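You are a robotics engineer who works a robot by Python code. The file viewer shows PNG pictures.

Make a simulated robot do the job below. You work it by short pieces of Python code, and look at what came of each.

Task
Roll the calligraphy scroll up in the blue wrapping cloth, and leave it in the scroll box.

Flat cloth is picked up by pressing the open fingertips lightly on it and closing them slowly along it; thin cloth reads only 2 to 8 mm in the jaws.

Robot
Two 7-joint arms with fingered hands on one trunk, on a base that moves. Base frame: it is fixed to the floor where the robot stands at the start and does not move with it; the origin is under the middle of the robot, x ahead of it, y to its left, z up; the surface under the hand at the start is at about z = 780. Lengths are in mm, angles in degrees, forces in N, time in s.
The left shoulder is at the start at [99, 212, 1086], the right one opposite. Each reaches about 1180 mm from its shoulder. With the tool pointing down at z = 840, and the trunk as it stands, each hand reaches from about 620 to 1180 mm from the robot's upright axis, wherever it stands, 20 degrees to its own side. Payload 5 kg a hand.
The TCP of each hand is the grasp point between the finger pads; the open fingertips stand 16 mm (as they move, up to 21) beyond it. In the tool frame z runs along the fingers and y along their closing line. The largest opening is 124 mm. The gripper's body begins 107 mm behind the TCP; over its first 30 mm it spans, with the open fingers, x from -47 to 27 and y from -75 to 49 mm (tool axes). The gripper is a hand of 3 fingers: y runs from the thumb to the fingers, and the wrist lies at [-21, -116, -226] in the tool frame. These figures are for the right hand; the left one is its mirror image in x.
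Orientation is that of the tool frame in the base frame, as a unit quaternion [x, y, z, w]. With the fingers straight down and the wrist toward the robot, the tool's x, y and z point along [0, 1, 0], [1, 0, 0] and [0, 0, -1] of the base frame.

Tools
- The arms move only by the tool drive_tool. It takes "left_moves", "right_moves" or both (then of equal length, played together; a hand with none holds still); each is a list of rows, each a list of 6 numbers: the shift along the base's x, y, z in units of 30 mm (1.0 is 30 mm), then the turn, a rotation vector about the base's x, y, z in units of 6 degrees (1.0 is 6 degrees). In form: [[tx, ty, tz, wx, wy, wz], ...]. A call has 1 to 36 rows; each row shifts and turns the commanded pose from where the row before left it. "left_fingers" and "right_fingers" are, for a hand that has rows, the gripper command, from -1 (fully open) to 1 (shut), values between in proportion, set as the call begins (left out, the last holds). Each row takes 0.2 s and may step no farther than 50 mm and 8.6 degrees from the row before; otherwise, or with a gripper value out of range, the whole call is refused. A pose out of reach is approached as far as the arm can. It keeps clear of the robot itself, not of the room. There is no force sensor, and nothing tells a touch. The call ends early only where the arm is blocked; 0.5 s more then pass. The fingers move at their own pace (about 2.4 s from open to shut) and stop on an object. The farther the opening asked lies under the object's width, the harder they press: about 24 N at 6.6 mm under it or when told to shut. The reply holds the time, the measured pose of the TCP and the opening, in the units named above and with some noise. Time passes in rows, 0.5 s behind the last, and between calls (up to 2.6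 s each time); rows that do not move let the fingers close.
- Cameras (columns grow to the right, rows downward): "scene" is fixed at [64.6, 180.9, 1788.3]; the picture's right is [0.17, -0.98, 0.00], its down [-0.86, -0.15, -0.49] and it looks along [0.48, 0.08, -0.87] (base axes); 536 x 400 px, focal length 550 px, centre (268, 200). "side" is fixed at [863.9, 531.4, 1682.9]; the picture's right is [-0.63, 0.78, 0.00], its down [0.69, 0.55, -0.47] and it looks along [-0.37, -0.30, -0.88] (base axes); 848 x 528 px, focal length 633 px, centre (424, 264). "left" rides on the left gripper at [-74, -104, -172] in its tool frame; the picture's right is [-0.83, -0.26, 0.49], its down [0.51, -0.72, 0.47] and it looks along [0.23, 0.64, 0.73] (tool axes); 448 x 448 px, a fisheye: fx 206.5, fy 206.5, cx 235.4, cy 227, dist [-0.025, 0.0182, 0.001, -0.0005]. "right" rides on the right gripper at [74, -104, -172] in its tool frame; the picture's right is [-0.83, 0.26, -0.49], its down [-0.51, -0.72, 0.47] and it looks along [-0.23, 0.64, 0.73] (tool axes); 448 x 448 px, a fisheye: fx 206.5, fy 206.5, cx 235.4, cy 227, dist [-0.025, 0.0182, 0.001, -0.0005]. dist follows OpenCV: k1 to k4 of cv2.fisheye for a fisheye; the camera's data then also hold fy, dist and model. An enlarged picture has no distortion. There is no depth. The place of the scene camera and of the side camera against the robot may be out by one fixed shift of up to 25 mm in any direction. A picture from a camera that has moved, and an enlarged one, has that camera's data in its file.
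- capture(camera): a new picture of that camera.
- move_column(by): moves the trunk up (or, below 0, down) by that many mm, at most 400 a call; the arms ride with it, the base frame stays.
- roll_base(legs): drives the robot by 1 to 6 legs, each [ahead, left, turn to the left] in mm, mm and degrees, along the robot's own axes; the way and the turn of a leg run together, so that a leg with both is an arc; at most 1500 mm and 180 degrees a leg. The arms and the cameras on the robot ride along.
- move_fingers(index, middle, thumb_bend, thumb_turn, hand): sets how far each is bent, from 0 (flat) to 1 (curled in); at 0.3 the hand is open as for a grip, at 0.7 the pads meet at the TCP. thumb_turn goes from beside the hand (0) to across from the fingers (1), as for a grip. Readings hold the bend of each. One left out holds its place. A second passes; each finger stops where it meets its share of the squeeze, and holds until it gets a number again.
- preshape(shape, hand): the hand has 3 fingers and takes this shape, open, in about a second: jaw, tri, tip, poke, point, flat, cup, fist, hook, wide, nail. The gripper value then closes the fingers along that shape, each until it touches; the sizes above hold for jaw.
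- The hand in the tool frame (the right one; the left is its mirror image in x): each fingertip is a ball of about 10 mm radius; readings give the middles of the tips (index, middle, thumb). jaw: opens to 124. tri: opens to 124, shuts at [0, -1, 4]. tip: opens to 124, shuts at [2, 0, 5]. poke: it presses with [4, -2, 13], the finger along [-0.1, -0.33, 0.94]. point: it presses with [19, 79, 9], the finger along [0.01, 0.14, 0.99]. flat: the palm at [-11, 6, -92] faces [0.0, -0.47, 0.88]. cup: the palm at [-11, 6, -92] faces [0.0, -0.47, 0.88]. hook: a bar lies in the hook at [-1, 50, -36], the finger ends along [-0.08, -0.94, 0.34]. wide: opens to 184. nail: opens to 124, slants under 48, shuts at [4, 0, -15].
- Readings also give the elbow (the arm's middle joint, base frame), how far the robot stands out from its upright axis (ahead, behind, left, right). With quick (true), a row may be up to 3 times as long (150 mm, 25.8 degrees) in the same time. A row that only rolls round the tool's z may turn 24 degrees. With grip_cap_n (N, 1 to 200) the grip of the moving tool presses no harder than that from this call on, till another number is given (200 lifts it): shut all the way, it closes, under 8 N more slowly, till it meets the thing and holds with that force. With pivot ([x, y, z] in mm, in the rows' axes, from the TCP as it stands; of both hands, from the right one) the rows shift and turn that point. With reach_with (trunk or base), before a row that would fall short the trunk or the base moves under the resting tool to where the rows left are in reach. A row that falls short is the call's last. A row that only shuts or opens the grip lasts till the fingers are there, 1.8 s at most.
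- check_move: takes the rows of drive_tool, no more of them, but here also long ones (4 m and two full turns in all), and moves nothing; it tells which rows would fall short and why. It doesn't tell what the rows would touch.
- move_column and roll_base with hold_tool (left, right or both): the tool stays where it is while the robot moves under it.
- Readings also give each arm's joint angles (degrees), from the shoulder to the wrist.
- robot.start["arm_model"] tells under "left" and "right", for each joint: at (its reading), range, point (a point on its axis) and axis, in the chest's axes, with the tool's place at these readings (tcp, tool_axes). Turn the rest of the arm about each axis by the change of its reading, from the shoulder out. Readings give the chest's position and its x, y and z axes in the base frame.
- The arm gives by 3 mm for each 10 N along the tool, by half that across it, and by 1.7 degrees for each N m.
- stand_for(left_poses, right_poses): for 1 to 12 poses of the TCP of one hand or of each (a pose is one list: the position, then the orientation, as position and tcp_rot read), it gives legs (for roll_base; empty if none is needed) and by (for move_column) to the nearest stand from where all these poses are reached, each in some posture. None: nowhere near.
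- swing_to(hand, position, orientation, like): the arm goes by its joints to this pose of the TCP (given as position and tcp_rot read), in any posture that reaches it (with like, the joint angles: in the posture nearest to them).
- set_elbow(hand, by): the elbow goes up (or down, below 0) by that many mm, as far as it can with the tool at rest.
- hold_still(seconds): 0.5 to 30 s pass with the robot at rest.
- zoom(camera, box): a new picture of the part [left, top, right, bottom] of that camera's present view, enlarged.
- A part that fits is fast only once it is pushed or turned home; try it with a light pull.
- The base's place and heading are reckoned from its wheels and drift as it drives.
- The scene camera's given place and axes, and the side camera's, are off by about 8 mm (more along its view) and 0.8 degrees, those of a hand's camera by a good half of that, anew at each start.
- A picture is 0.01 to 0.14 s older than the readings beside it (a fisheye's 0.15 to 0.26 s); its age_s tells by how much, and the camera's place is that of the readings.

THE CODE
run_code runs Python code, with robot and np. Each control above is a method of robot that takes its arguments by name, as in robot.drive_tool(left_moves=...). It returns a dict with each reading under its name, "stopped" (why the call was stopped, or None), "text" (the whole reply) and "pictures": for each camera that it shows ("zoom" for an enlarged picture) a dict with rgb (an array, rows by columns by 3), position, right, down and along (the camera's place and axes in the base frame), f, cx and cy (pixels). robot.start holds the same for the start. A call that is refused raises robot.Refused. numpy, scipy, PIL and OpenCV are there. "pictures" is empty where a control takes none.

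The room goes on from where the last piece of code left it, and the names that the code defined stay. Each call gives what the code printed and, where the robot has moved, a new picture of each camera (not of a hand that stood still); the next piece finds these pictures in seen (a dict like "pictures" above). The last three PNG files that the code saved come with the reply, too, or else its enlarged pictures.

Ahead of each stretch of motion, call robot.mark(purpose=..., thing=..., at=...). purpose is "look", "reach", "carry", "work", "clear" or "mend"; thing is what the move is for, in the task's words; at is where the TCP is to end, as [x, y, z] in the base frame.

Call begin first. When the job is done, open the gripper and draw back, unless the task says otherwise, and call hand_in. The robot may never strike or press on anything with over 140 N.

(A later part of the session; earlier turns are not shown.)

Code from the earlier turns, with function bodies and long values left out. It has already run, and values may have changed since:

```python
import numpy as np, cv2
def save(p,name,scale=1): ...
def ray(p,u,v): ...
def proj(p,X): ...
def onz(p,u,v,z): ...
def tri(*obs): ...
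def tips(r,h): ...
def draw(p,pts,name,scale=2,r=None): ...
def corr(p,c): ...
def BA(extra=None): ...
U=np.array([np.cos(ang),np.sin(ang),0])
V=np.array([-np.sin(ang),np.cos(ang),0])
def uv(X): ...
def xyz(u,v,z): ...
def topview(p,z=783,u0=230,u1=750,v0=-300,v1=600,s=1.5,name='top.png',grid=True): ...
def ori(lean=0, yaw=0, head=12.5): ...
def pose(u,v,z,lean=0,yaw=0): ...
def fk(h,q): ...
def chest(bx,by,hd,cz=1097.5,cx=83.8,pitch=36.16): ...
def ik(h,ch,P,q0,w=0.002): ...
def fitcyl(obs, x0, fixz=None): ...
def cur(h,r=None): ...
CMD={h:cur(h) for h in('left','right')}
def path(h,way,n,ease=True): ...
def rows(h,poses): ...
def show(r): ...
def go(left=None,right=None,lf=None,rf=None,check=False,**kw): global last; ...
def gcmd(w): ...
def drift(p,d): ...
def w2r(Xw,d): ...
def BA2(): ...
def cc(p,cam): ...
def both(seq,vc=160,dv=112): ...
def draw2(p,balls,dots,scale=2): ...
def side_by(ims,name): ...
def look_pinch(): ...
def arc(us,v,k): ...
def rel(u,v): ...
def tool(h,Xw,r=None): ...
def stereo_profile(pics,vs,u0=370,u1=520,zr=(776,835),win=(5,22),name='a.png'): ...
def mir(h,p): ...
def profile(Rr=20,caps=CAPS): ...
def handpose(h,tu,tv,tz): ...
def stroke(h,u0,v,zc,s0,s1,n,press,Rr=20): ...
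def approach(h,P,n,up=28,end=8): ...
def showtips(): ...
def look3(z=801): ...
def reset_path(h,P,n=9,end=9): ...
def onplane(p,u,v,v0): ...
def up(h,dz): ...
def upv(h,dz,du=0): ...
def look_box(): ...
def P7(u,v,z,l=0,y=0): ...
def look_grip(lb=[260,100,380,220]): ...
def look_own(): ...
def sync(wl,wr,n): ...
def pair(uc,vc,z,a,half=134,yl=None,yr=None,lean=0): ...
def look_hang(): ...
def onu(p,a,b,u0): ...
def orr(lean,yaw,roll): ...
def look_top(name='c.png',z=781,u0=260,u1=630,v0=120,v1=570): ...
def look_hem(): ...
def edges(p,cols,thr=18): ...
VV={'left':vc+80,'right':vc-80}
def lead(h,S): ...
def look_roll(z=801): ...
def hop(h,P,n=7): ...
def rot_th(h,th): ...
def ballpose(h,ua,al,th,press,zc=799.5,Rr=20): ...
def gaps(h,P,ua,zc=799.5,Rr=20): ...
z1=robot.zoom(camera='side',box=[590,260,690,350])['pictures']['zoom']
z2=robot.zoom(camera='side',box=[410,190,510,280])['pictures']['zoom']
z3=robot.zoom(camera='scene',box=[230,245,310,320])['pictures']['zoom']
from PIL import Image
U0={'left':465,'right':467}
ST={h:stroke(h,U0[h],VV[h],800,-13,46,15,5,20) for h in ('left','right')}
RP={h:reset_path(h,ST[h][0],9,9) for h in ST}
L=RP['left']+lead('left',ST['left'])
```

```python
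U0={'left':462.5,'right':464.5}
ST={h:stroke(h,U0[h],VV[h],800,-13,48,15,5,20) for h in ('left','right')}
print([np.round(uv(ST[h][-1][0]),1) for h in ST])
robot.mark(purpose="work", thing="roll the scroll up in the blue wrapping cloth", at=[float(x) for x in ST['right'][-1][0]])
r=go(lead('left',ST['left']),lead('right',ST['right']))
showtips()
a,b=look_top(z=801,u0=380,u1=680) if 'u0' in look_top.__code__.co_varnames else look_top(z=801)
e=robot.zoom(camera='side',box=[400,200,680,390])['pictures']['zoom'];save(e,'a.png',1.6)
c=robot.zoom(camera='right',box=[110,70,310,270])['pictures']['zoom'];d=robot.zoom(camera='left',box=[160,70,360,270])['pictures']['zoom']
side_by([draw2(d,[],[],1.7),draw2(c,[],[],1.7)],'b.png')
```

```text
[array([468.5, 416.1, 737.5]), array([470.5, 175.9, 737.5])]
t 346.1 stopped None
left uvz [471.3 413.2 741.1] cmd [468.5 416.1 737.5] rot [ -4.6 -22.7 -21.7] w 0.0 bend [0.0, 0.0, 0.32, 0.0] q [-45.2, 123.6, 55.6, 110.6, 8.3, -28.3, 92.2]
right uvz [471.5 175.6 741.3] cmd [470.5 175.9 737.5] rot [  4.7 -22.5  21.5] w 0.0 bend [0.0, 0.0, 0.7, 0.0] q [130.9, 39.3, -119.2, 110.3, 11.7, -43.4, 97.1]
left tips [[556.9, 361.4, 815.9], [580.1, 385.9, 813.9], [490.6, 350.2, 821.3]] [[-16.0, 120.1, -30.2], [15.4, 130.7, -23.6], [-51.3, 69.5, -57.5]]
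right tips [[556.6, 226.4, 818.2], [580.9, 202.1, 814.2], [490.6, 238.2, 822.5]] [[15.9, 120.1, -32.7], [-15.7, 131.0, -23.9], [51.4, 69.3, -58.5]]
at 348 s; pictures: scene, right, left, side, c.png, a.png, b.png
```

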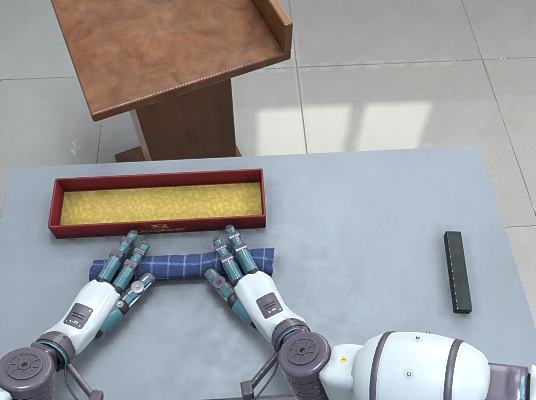

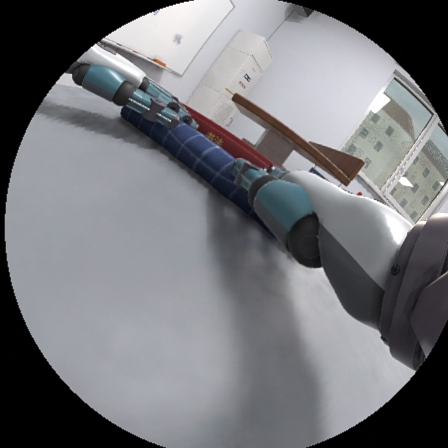

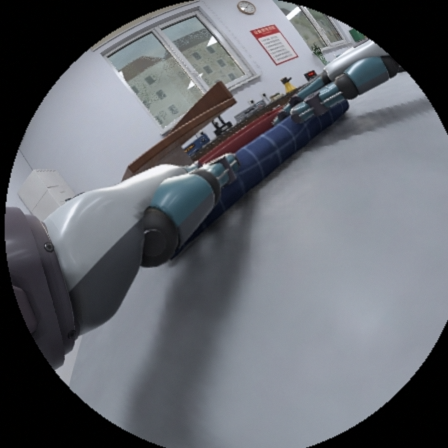

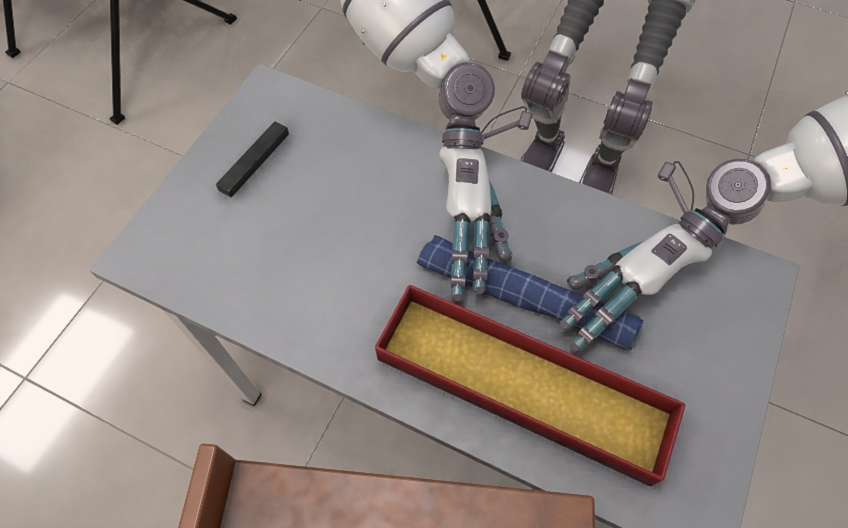

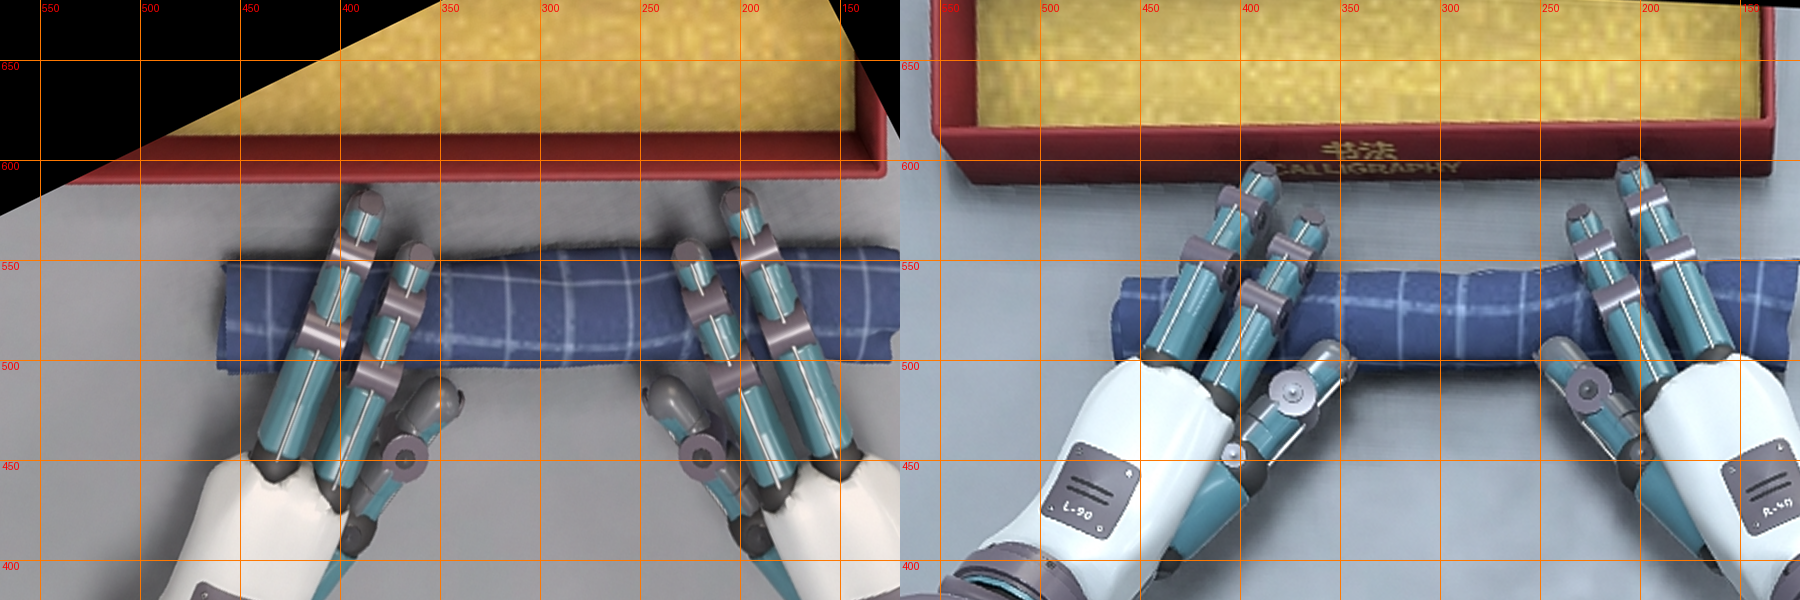

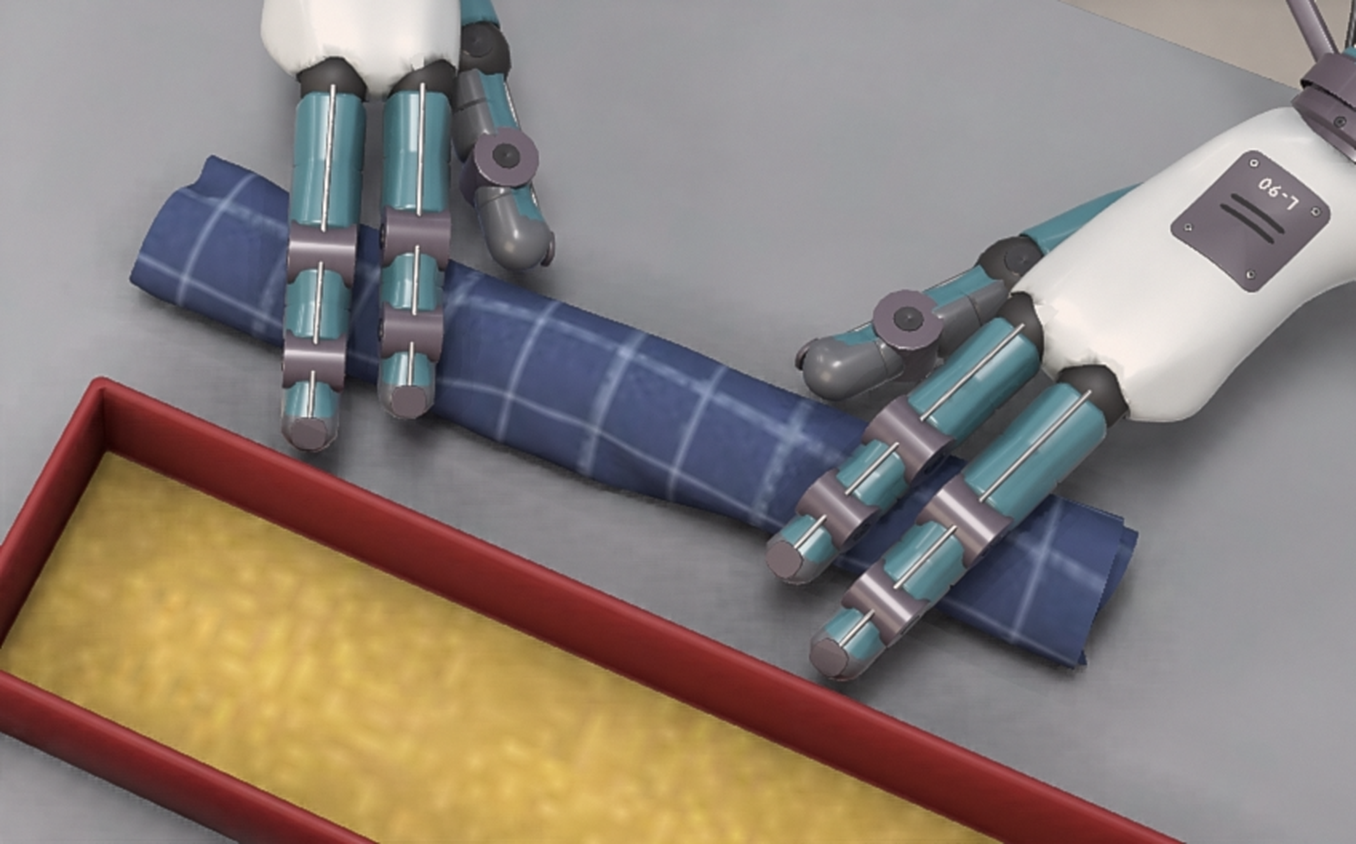

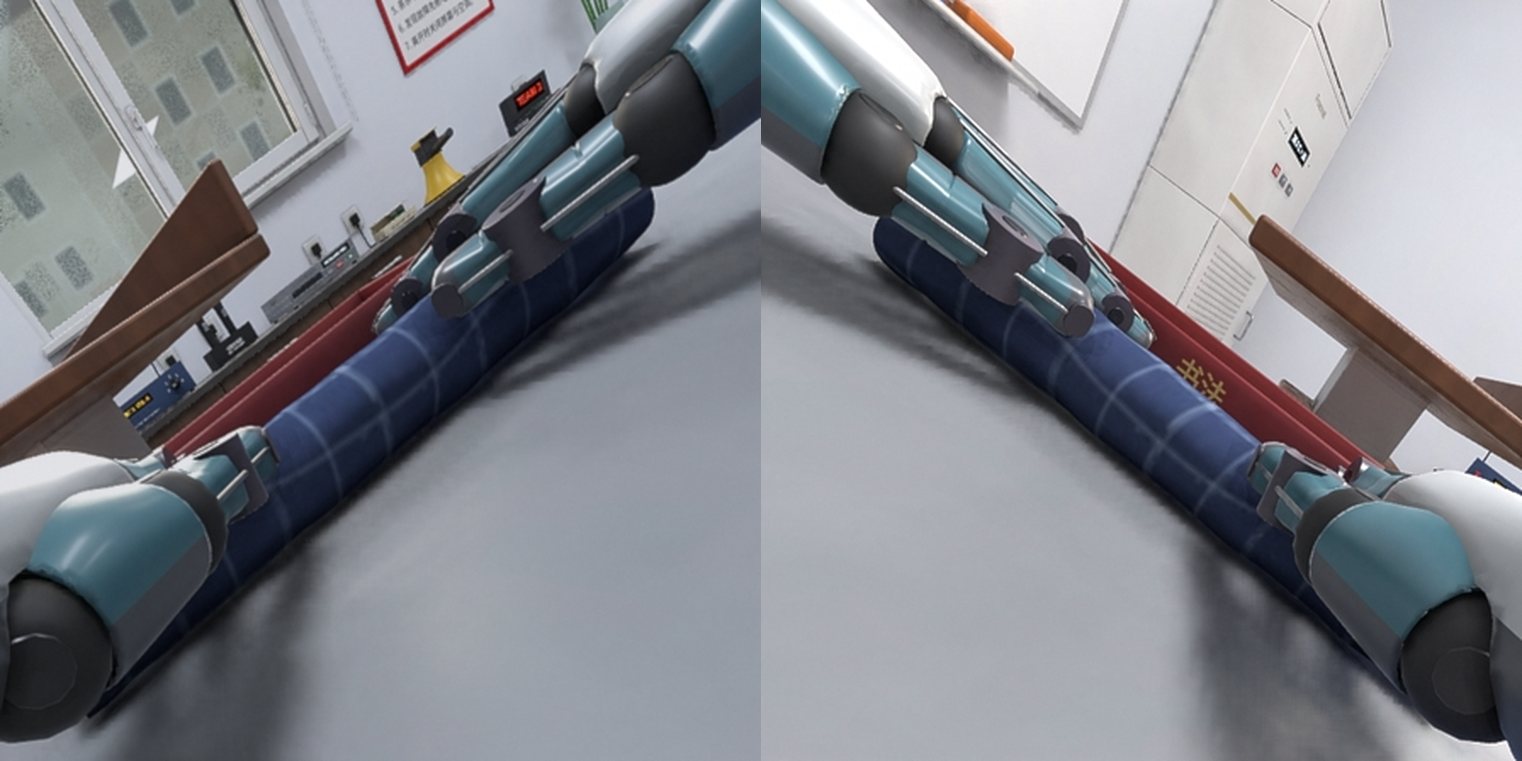

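```python
pl,Rl=CMD['left'];pr,Rr0=CMD['right']
L=[(pl+[0,0,5],Rl),(pl+[0,0,14],Rl)]
Rw=[(pr+[0,0,5],Rr0),(pr+[0,0,14],Rr0)]
saveCMD=dict(CMD)
CMD['left']=L[-1];CMD['right']=Rw[-1]
L+=path('left',[(pl+[0,0,55]-12*U+8*V,Rl),(xyz(400,520,860),ori(12,-15)),(xyz(350,590,910),ori(5,-10))],12)
Rw+=path('right',[(pr+[0,0,55]-5*U+5*V,Rr0),(xyz(495,235,860),ori(12,10)),(xyz(524,298,885),ori(0,1.5))],12)
CMD.update(saveCMD)
for a,b in zip(L,Rw): print(np.round(uv(a[0])),np.round(uv(b[0])))
go(L,Rw,check=True)
```

```text
[469. 416. 742.] [471. 176. 742.]
[469. 416. 751.] [471. 176. 751.]
[465. 417. 765.] [468. 177. 762.]
[460. 421. 783.] [466. 178. 776.]
[453. 428. 800.] [465. 181. 792.]
[443. 442. 815.] [468. 186. 809.]
[431. 464. 829.] [474. 198. 826.]
[417. 489. 842.] [483. 213. 843.]
[404. 514. 856.] [492. 229. 856.]
[391. 534. 870.] [500. 245. 866.]
[378. 552. 883.] [507. 260. 874.]
[367. 568. 894.] [514. 275. 879.]
[357. 581. 903.] [520. 288. 883.]
[350. 590. 910.] [524. 298. 885.]
left_moves max step 31.753208349091658 3.552641136565848
right_moves max step 24.058711714653533 4.779122619427144
every row is in reach
left fingertips at the last pose, as now bent (base frame): [[331.0, 639.0, 951.0], [342.0, 671.0, 945.0], [280.0, 602.0, 973.0]]
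right fingertips at the last pose, as now bent (base frame): [[559.0, 449.0, 914.0], [578.0, 422.0, 908.0], [502.0, 472.0, 942.0]]
at 351 s; pictures: scene, right, side
```

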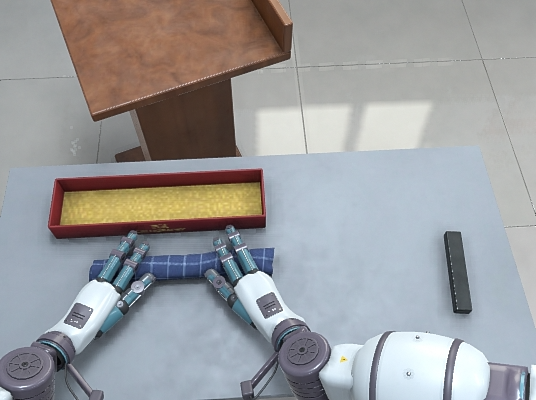

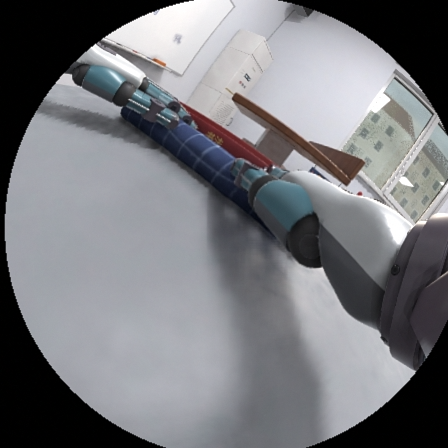

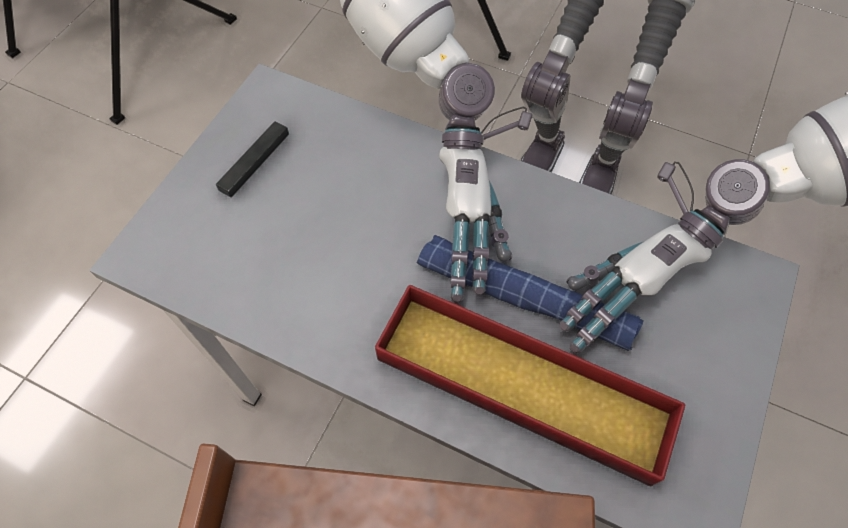

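```python
pl,Rl=CMD['left'];pr,Rr0=CMD['right']
L=[(pl+[0,0,5],Rl),(pl+[0,0,14],Rl)]
Rw=[(pr+[0,0,5],Rr0),(pr+[0,0,14],Rr0)]
saveCMD=dict(CMD)
CMD['left']=L[-1];CMD['right']=Rw[-1]
L+=path('left',[(pl+[0,0,55]-10*U+8*V,Rl),(xyz(435,505,850),Rl),(xyz(410,590,890),Rl)],12)
Rw+=path('right',[(pr+[0,0,55]-5*U+5*V,Rr0),(xyz(495,235,860),ori(12,10)),(xyz(524,298,885),ori(0,1.5))],12)
CMD.update(saveCMD)
tl=np.array([[15.9,120.1,-32.7],[-15.7,131.0,-23.9],[51.4,69.3,-58.5]])
ok=True
for p,R in Rw:
    T=[uv(p+R.apply(t)) for t in tl]; print(np.round(T).tolist())
    for t in T:
        if t[0]>587 and t[2]<848: ok=False
print(ok)
if ok:
    robot.mark(purpose="reach", thing="the rolled-up scroll", at=[float(x) for x in xyz(528,298,797)])
    go(L,Rw)
    last=robot.preshape(shape='jaw',hand='right'); CMD['right']=Rw[-1]
    show(last)
    a,b=look_top(z=801,u0=400,u1=700)
    c=robot.zoom(camera='right',box=[60,110,400,448])['pictures']['zoom'];save(c,'b.png',2)
    d=robot.capture(camera='left')['pictures']['left'];save(d,'a.png',2)
```

```text
[[556.0, 228.0, 818.0], [581.0, 204.0, 814.0], [491.0, 239.0, 823.0]]
[[556.0, 228.0, 827.0], [581.0, 204.0, 823.0], [491.0, 239.0, 832.0]]
[[554.0, 229.0, 837.0], [579.0, 204.0, 833.0], [488.0, 240.0, 842.0]]
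[[552.0, 230.0, 851.0], [576.0, 206.0, 847.0], [486.0, 242.0, 856.0]]
[[551.0, 233.0, 867.0], [576.0, 208.0, 863.0], [485.0, 244.0, 872.0]]
[[556.0, 237.0, 883.0], [580.0, 212.0, 879.0], [490.0, 250.0, 888.0]]
[[567.0, 245.0, 897.0], [589.0, 219.0, 892.0], [502.0, 261.0, 904.0]]
[[582.0, 255.0, 908.0], [602.0, 228.0, 902.0], [519.0, 275.0, 918.0]]
[[597.0, 266.0, 915.0], [615.0, 237.0, 909.0], [536.0, 290.0, 929.0]]
[[609.0, 277.0, 919.0], [625.0, 247.0, 913.0], [550.0, 304.0, 936.0]]
[[620.0, 289.0, 921.0], [635.0, 258.0, 914.0], [563.0, 318.0, 940.0]]
[[630.0, 300.0, 921.0], [644.0, 269.0, 913.0], [575.0, 331.0, 943.0]]
[[638.0, 310.0, 920.0], [651.0, 279.0, 911.0], [585.0, 343.0, 944.0]]
[[644.0, 317.0, 918.0], [655.0, 286.0, 909.0], [592.0, 351.0, 944.0]]
True
t 354.5 stopped None
left uvz [409.8 587.4 888.3] cmd [410. 590. 890.] rot [ -4.1 -21.7 -21.8] w 0.0 bend [0.0, 0.0, 0.32, 0.0] q [5.4, 112.8, 13.1, 115.1, 46.5, -10.1, 58.5]
right uvz [524.8 298.6 882.8] cmd [524. 298. 885.] rot [ 0.2 -0.1  1.3] w 119.4 bend [0.0, 0.0, 0.7, 0.0] q [145.6, 15.0, -115.2, 87.3, 72.5, -59.7, 79.5]
t 355.4 stopped None
left uvz [409.6 587.8 888.1] cmd [410. 590. 890.] rot [ -4.1 -21.7 -21.8] w 0.0 bend [0.0, 0.0, 0.32, 0.0] q [5.4, 112.8, 13.1, 115.2, 46.5, -10.2, 58.5]
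right uvz [524.6 298.9 882.8] cmd [524. 298. 885.] rot [ 0.2 -0.   1.5] w 118.4 bend [0.3, 0.28, 0.32, 0.89] q [145.6, 15.1, -115.3, 87.4, 72.4, -59.6, 79.5]
at 355 s; pictures: scene, right, left, side, c.png, b.png, a.png
```

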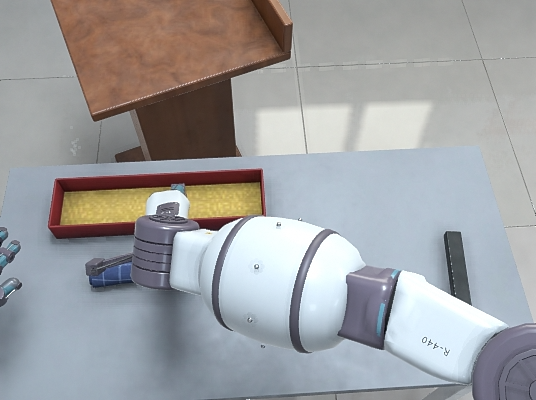

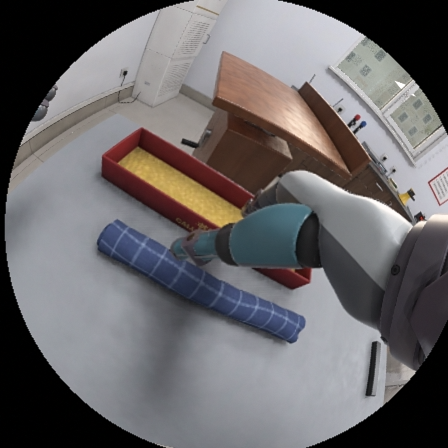

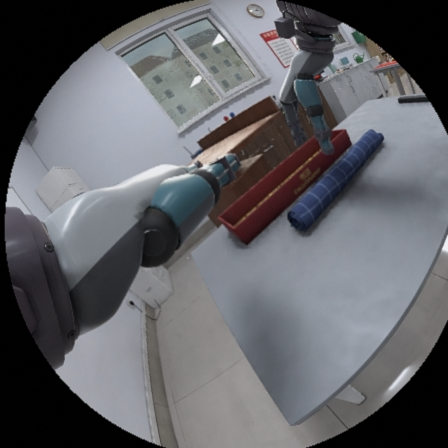

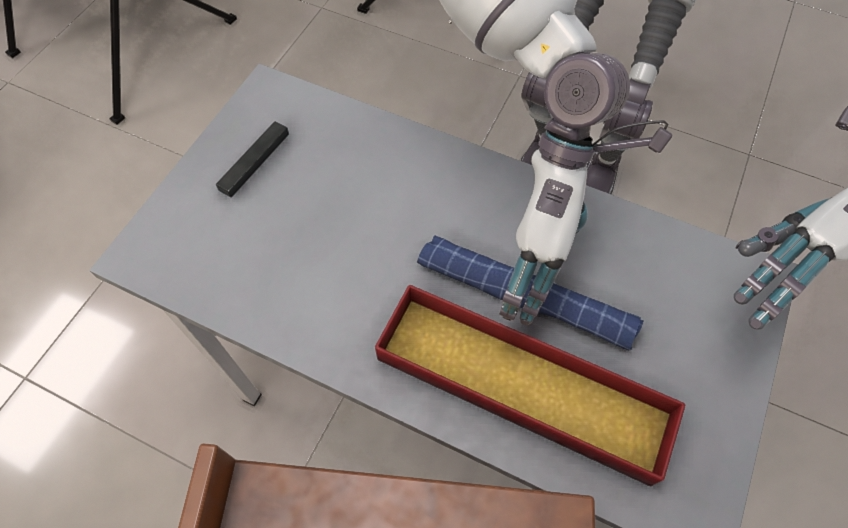

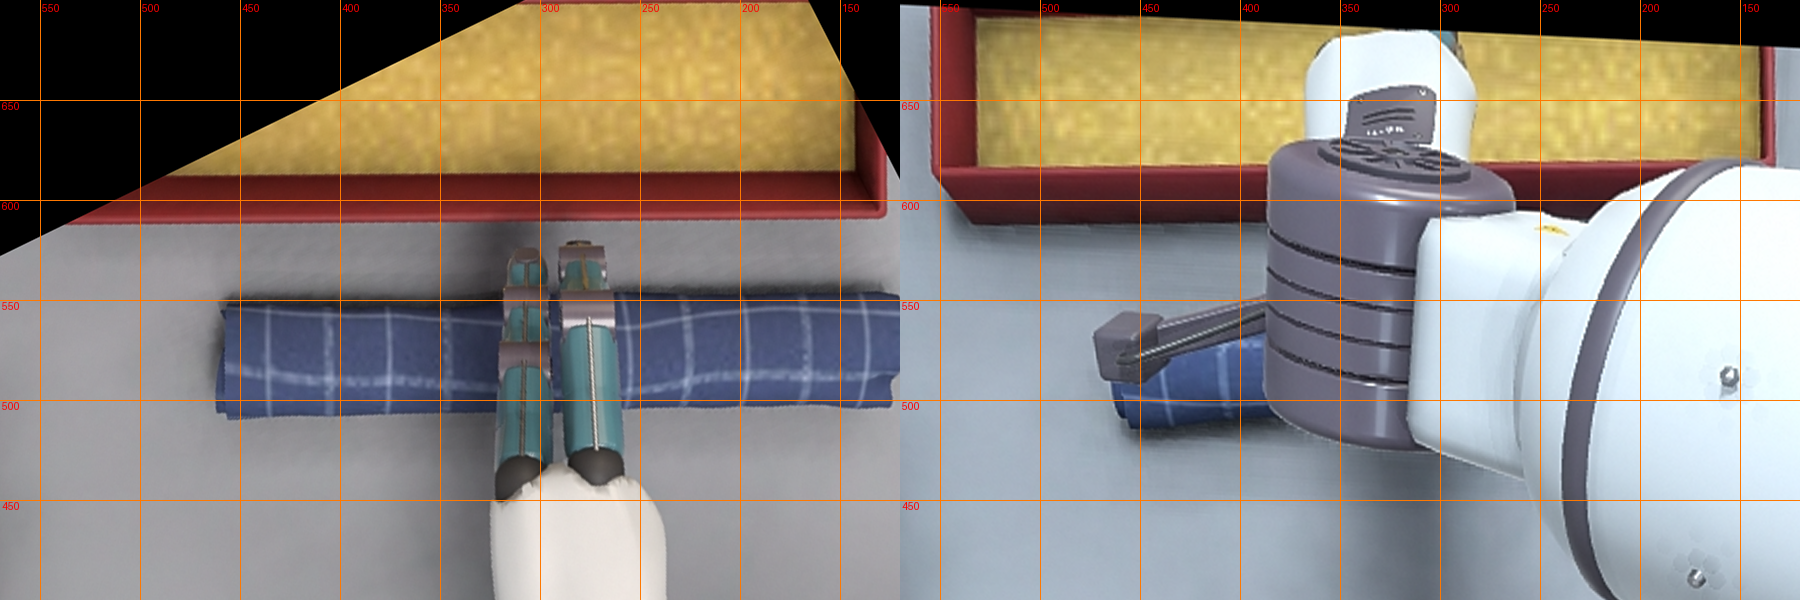

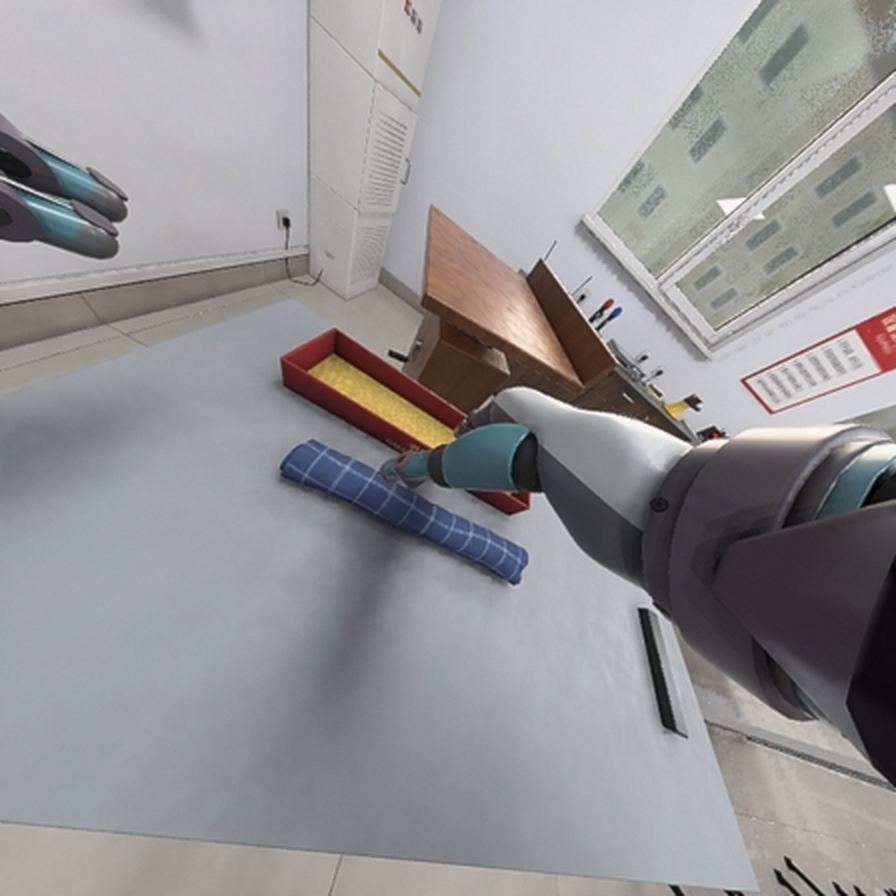

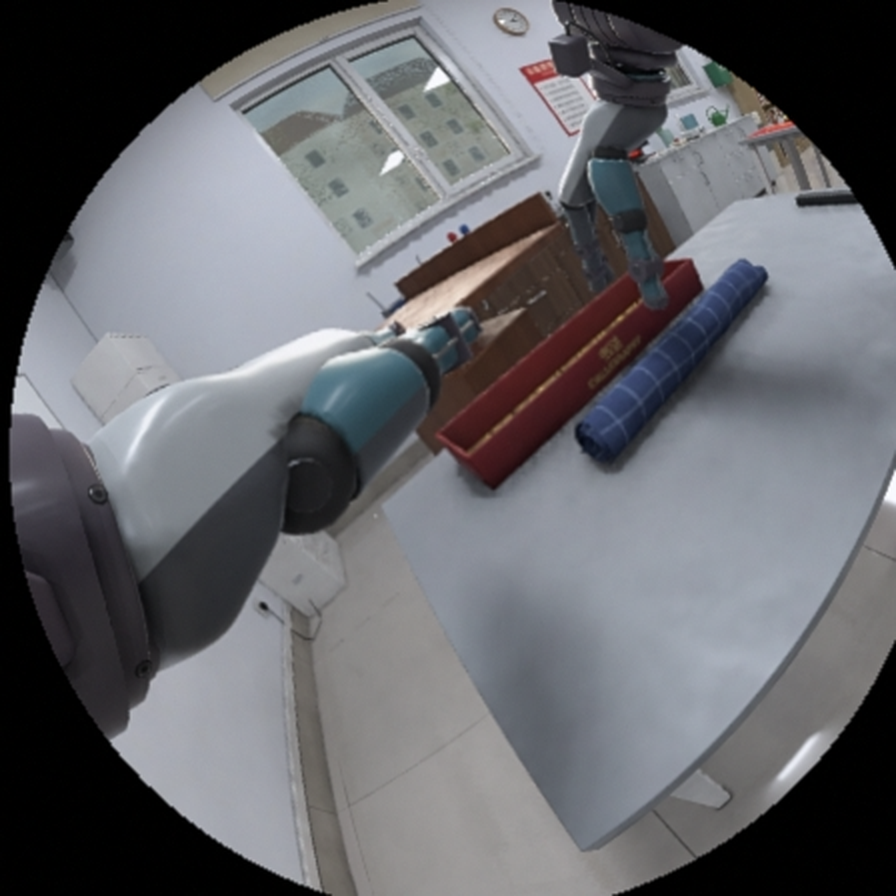

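```python
z1=robot.zoom(camera='left',box=[275,190,330,245])['pictures']['zoom'];save(z1,'a.png',2)
z2=robot.zoom(camera='right',box=[85,190,320,360])['pictures']['zoom']
z3=robot.zoom(camera='left',box=[270,110,400,240])['pictures']['zoom']
def ring(u,v,z,R,n=24): return [xyz(u+R*np.cos(t),v,z+R*np.sin(t)) for t in np.linspace(0,2*np.pi,n,endpoint=False)]
P=[]
for v in (450,370,296,220,140): P+=ring(521-(v-296)*0.02,v,802,23)
draw2(cc(z2,'right'),P,[],2).save('b.png') if hasattr(draw2(cc(z2,'right'),P,[],2),'save') else None
side_by([draw2(cc(z2,'right'),P,[],2),draw2(cc(z3,'left'),P,[],2)],'b.png')
```

```text
at 355 s; pictures: a.png, b.png
```

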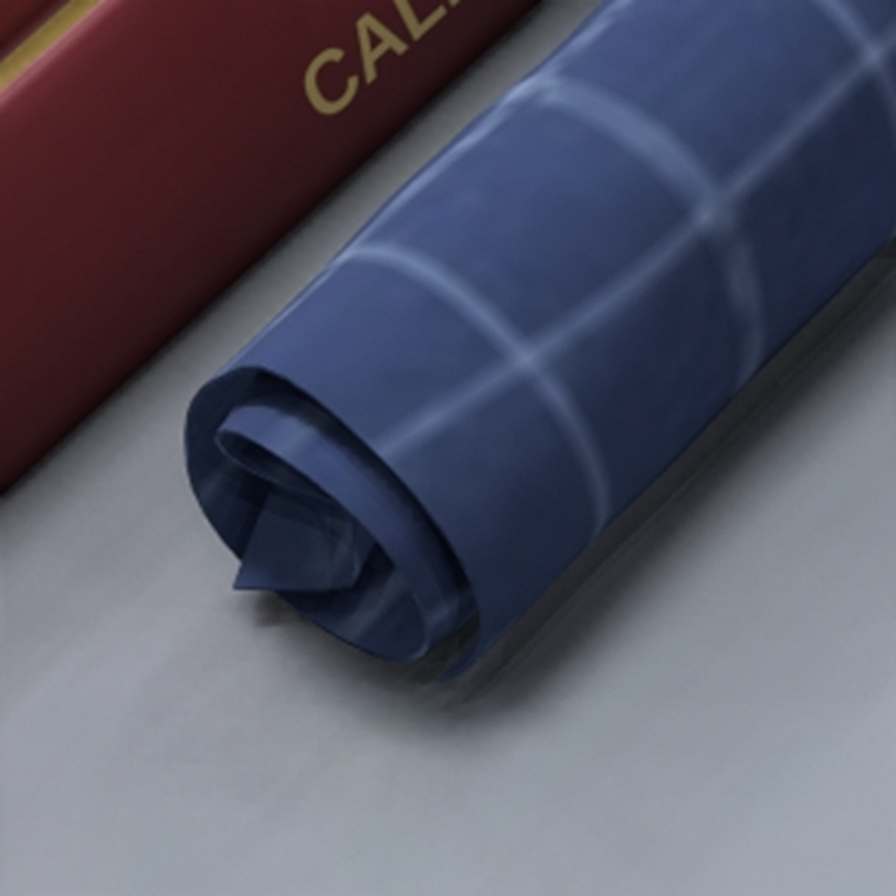

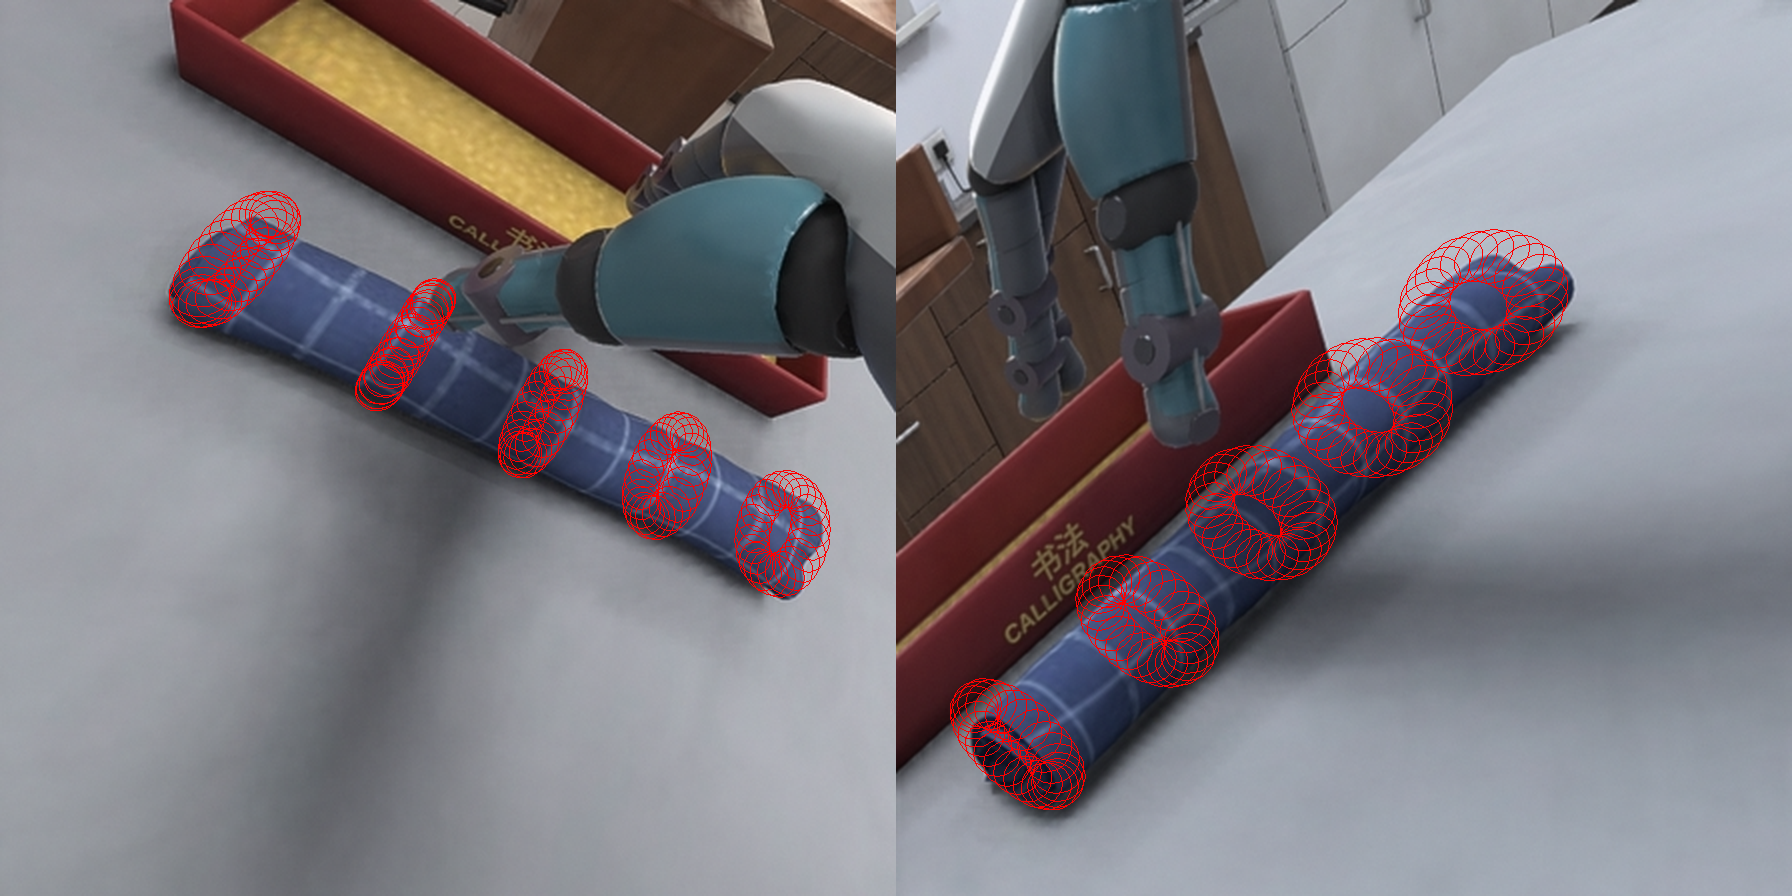

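```python
zs=robot.zoom(camera='side',box=[410,220,660,360])['pictures']['zoom']
def sil(p,v,z0=800,u0=519):
    # tangent lines of the blue outline in the plane v=const
    img=np.asarray(p['rgb']).astype(float); o=uv(p['position']); d=np.array([u0-o[0],z0-o[2]]); d/=np.linalg.norm(d); n=np.array([-d[1],d[0]])
    out=[]
    for sgn in (1,-1):
        prev=None
        for t in np.arange(8,45,0.2):
            X=xyz(u0+sgn*t*n[0],v,z0+sgn*t*n[1]); x,y=proj(p,X)
            if not(0<=x<img.shape[1]-1 and 0<=y<img.shape[0]-1): break
            c=img[int(round(y)),int(round(x))]
            if (c[2]-c[0])/(c.sum()+1)<0.085 and t>14:
                prev=t;break
        if prev:
            q=np.array([u0+sgn*prev*n[0],z0+sgn*prev*n[1]]); dd=q-o[[0,2]]; dd/=np.linalg.norm(dd); nn=np.array([-dd[1],dd[0]])*sgn
            out.append((round(float(np.degrees(np.arctan2(nn[1],nn[0]))),0),round(float((q-[u0,z0])@nn),1)))
    return out
for v in (410,390,345,335,296,280,250,240,200,170):
    print(v,'side',sil(cc(zs,'side'),v),'right',sil(cc(z2,'right'),v),'left',sil(cc(z3,'left'),v))
P=[]
for v in (420,296,170): P+=ring(518-(v-296)*0.02,v,800.5,21.5)
side_by([draw2(cc(z2,'right'),[],P,2),draw2(cc(z3,'left'),[],P,2)],'b.png')
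```

```text
410 side [(-26.0, 24.6), (151.0, 24.4)] right [(26.0, 21.5), (-164.0, 27.3)] left [(57.0, 22.0), (-131.0, 25.9)]
390 side [(-26.0, 19.8), (151.0, 24.2)] right [(26.0, 22.3), (-163.0, 26.3)] left [(57.0, 21.8), (-131.0, 25.5)]
345 side [(-26.0, 23.6), (151.0, 22.8)] right [(26.0, 20.9), (-163.0, 26.3)] left [(57.0, 22.4), (-130.0, 23.5)]
335 side [(-26.0, 24.6), (151.0, 22.8)] right [(26.0, 20.7), (-163.0, 25.5)] left [(57.0, 22.2), (-130.0, 24.3)]
296 side [(-26.0, 14.8), (150.0, 44.6)] right [(26.0, 19.8), (-163.0, 24.9)] left [(57.0, 22.8), (-130.0, 24.7)]
280 side [(-26.0, 15.4), (150.0, 38.8)] right [(26.0, 21.1), (-163.0, 24.9)] left [(57.0, 21.8), (-130.0, 23.7)]
250 side [(-25.0, 31.0), (151.0, 20.8)] right [(26.0, 22.1), (-163.0, 23.3)] left [(57.0, 23.3), (-130.0, 24.5)]
240 side [(-25.0, 30.8), (151.0, 20.6)] right [(27.0, 22.7), (-163.0, 23.7)] left [(57.0, 23.0), (-130.0, 24.5)]
200 side [(-26.0, 29.8), (152.0, 20.0)] right [(27.0, 24.9), (-163.0, 22.5)] left [(57.0, 23.1), (-131.0, 26.3)]
170 side [(-25.0, 30.8), (152.0, 19.4)] right [(27.0, 24.5), (-163.0, 24.1)] left [(58.0, 24.7), (-131.0, 25.9)]
at 355 s; pictures: b.png
```

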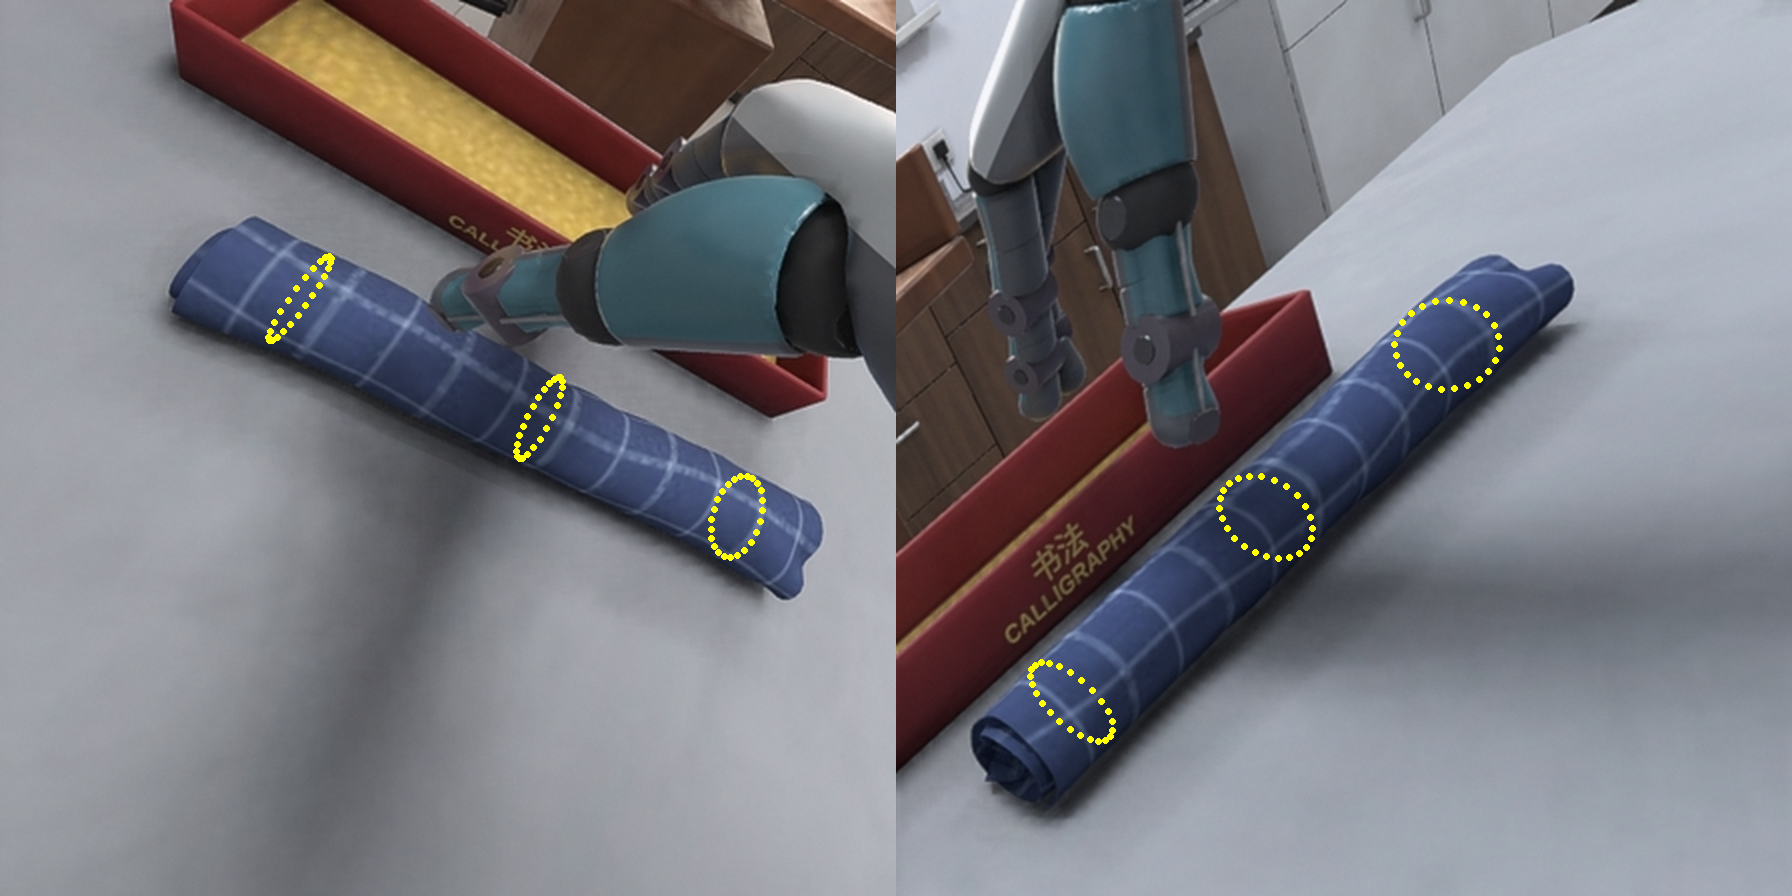

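```python
RG=ori(0,1.4)
robot.mark(purpose="reach", thing="the rolled-up scroll", at=[float(x) for x in xyz(523,298,797)])
W=path('right',[(xyz(523,297.5,850),RG),(xyz(523,297.5,802),RG)],11)
go(right=W,rf=gcmd(72))
showtips()
def lg(lb=[270,130,380,240]):
    return look_grip(lb)
a,b=lg()
```

```text
t 358.1 stopped None
left uvz [409.6 587.8 888.1] cmd [410. 590. 890.] rot [ -4.1 -21.7 -21.8] w 0.0 bend [0.0, 0.0, 0.32, 0.0] q [6.7, 113.3, 12.2, 115.3, 47.1, -10.0, 58.4]
right uvz [524.2 297.8 800.8] cmd [523.  297.5 802. ] rot [ 0.1 -0.2  1.3] w 71.3 bend [0.47, 0.47, 0.47, 1.0] q [141.2, 14.1, -118.4, 87.4, 66.1, -56.5, 84.8]
left tips [[494.0, 535.6, 960.6], [519.5, 559.7, 959.0], [430.1, 524.0, 967.3]] [[-16.5, 117.8, -30.7], [15.4, 130.7, -23.6], [-51.3, 69.5, -57.5]]
right tips [[569.2, 306.0, 795.5], [570.9, 282.6, 795.8], [477.4, 297.0, 796.6]] [[7.2, 45.2, 5.5], [-16.3, 46.3, 5.1], [0.3, -46.8, 4.1]]
at 358 s; pictures: scene, right, side, b.png
```

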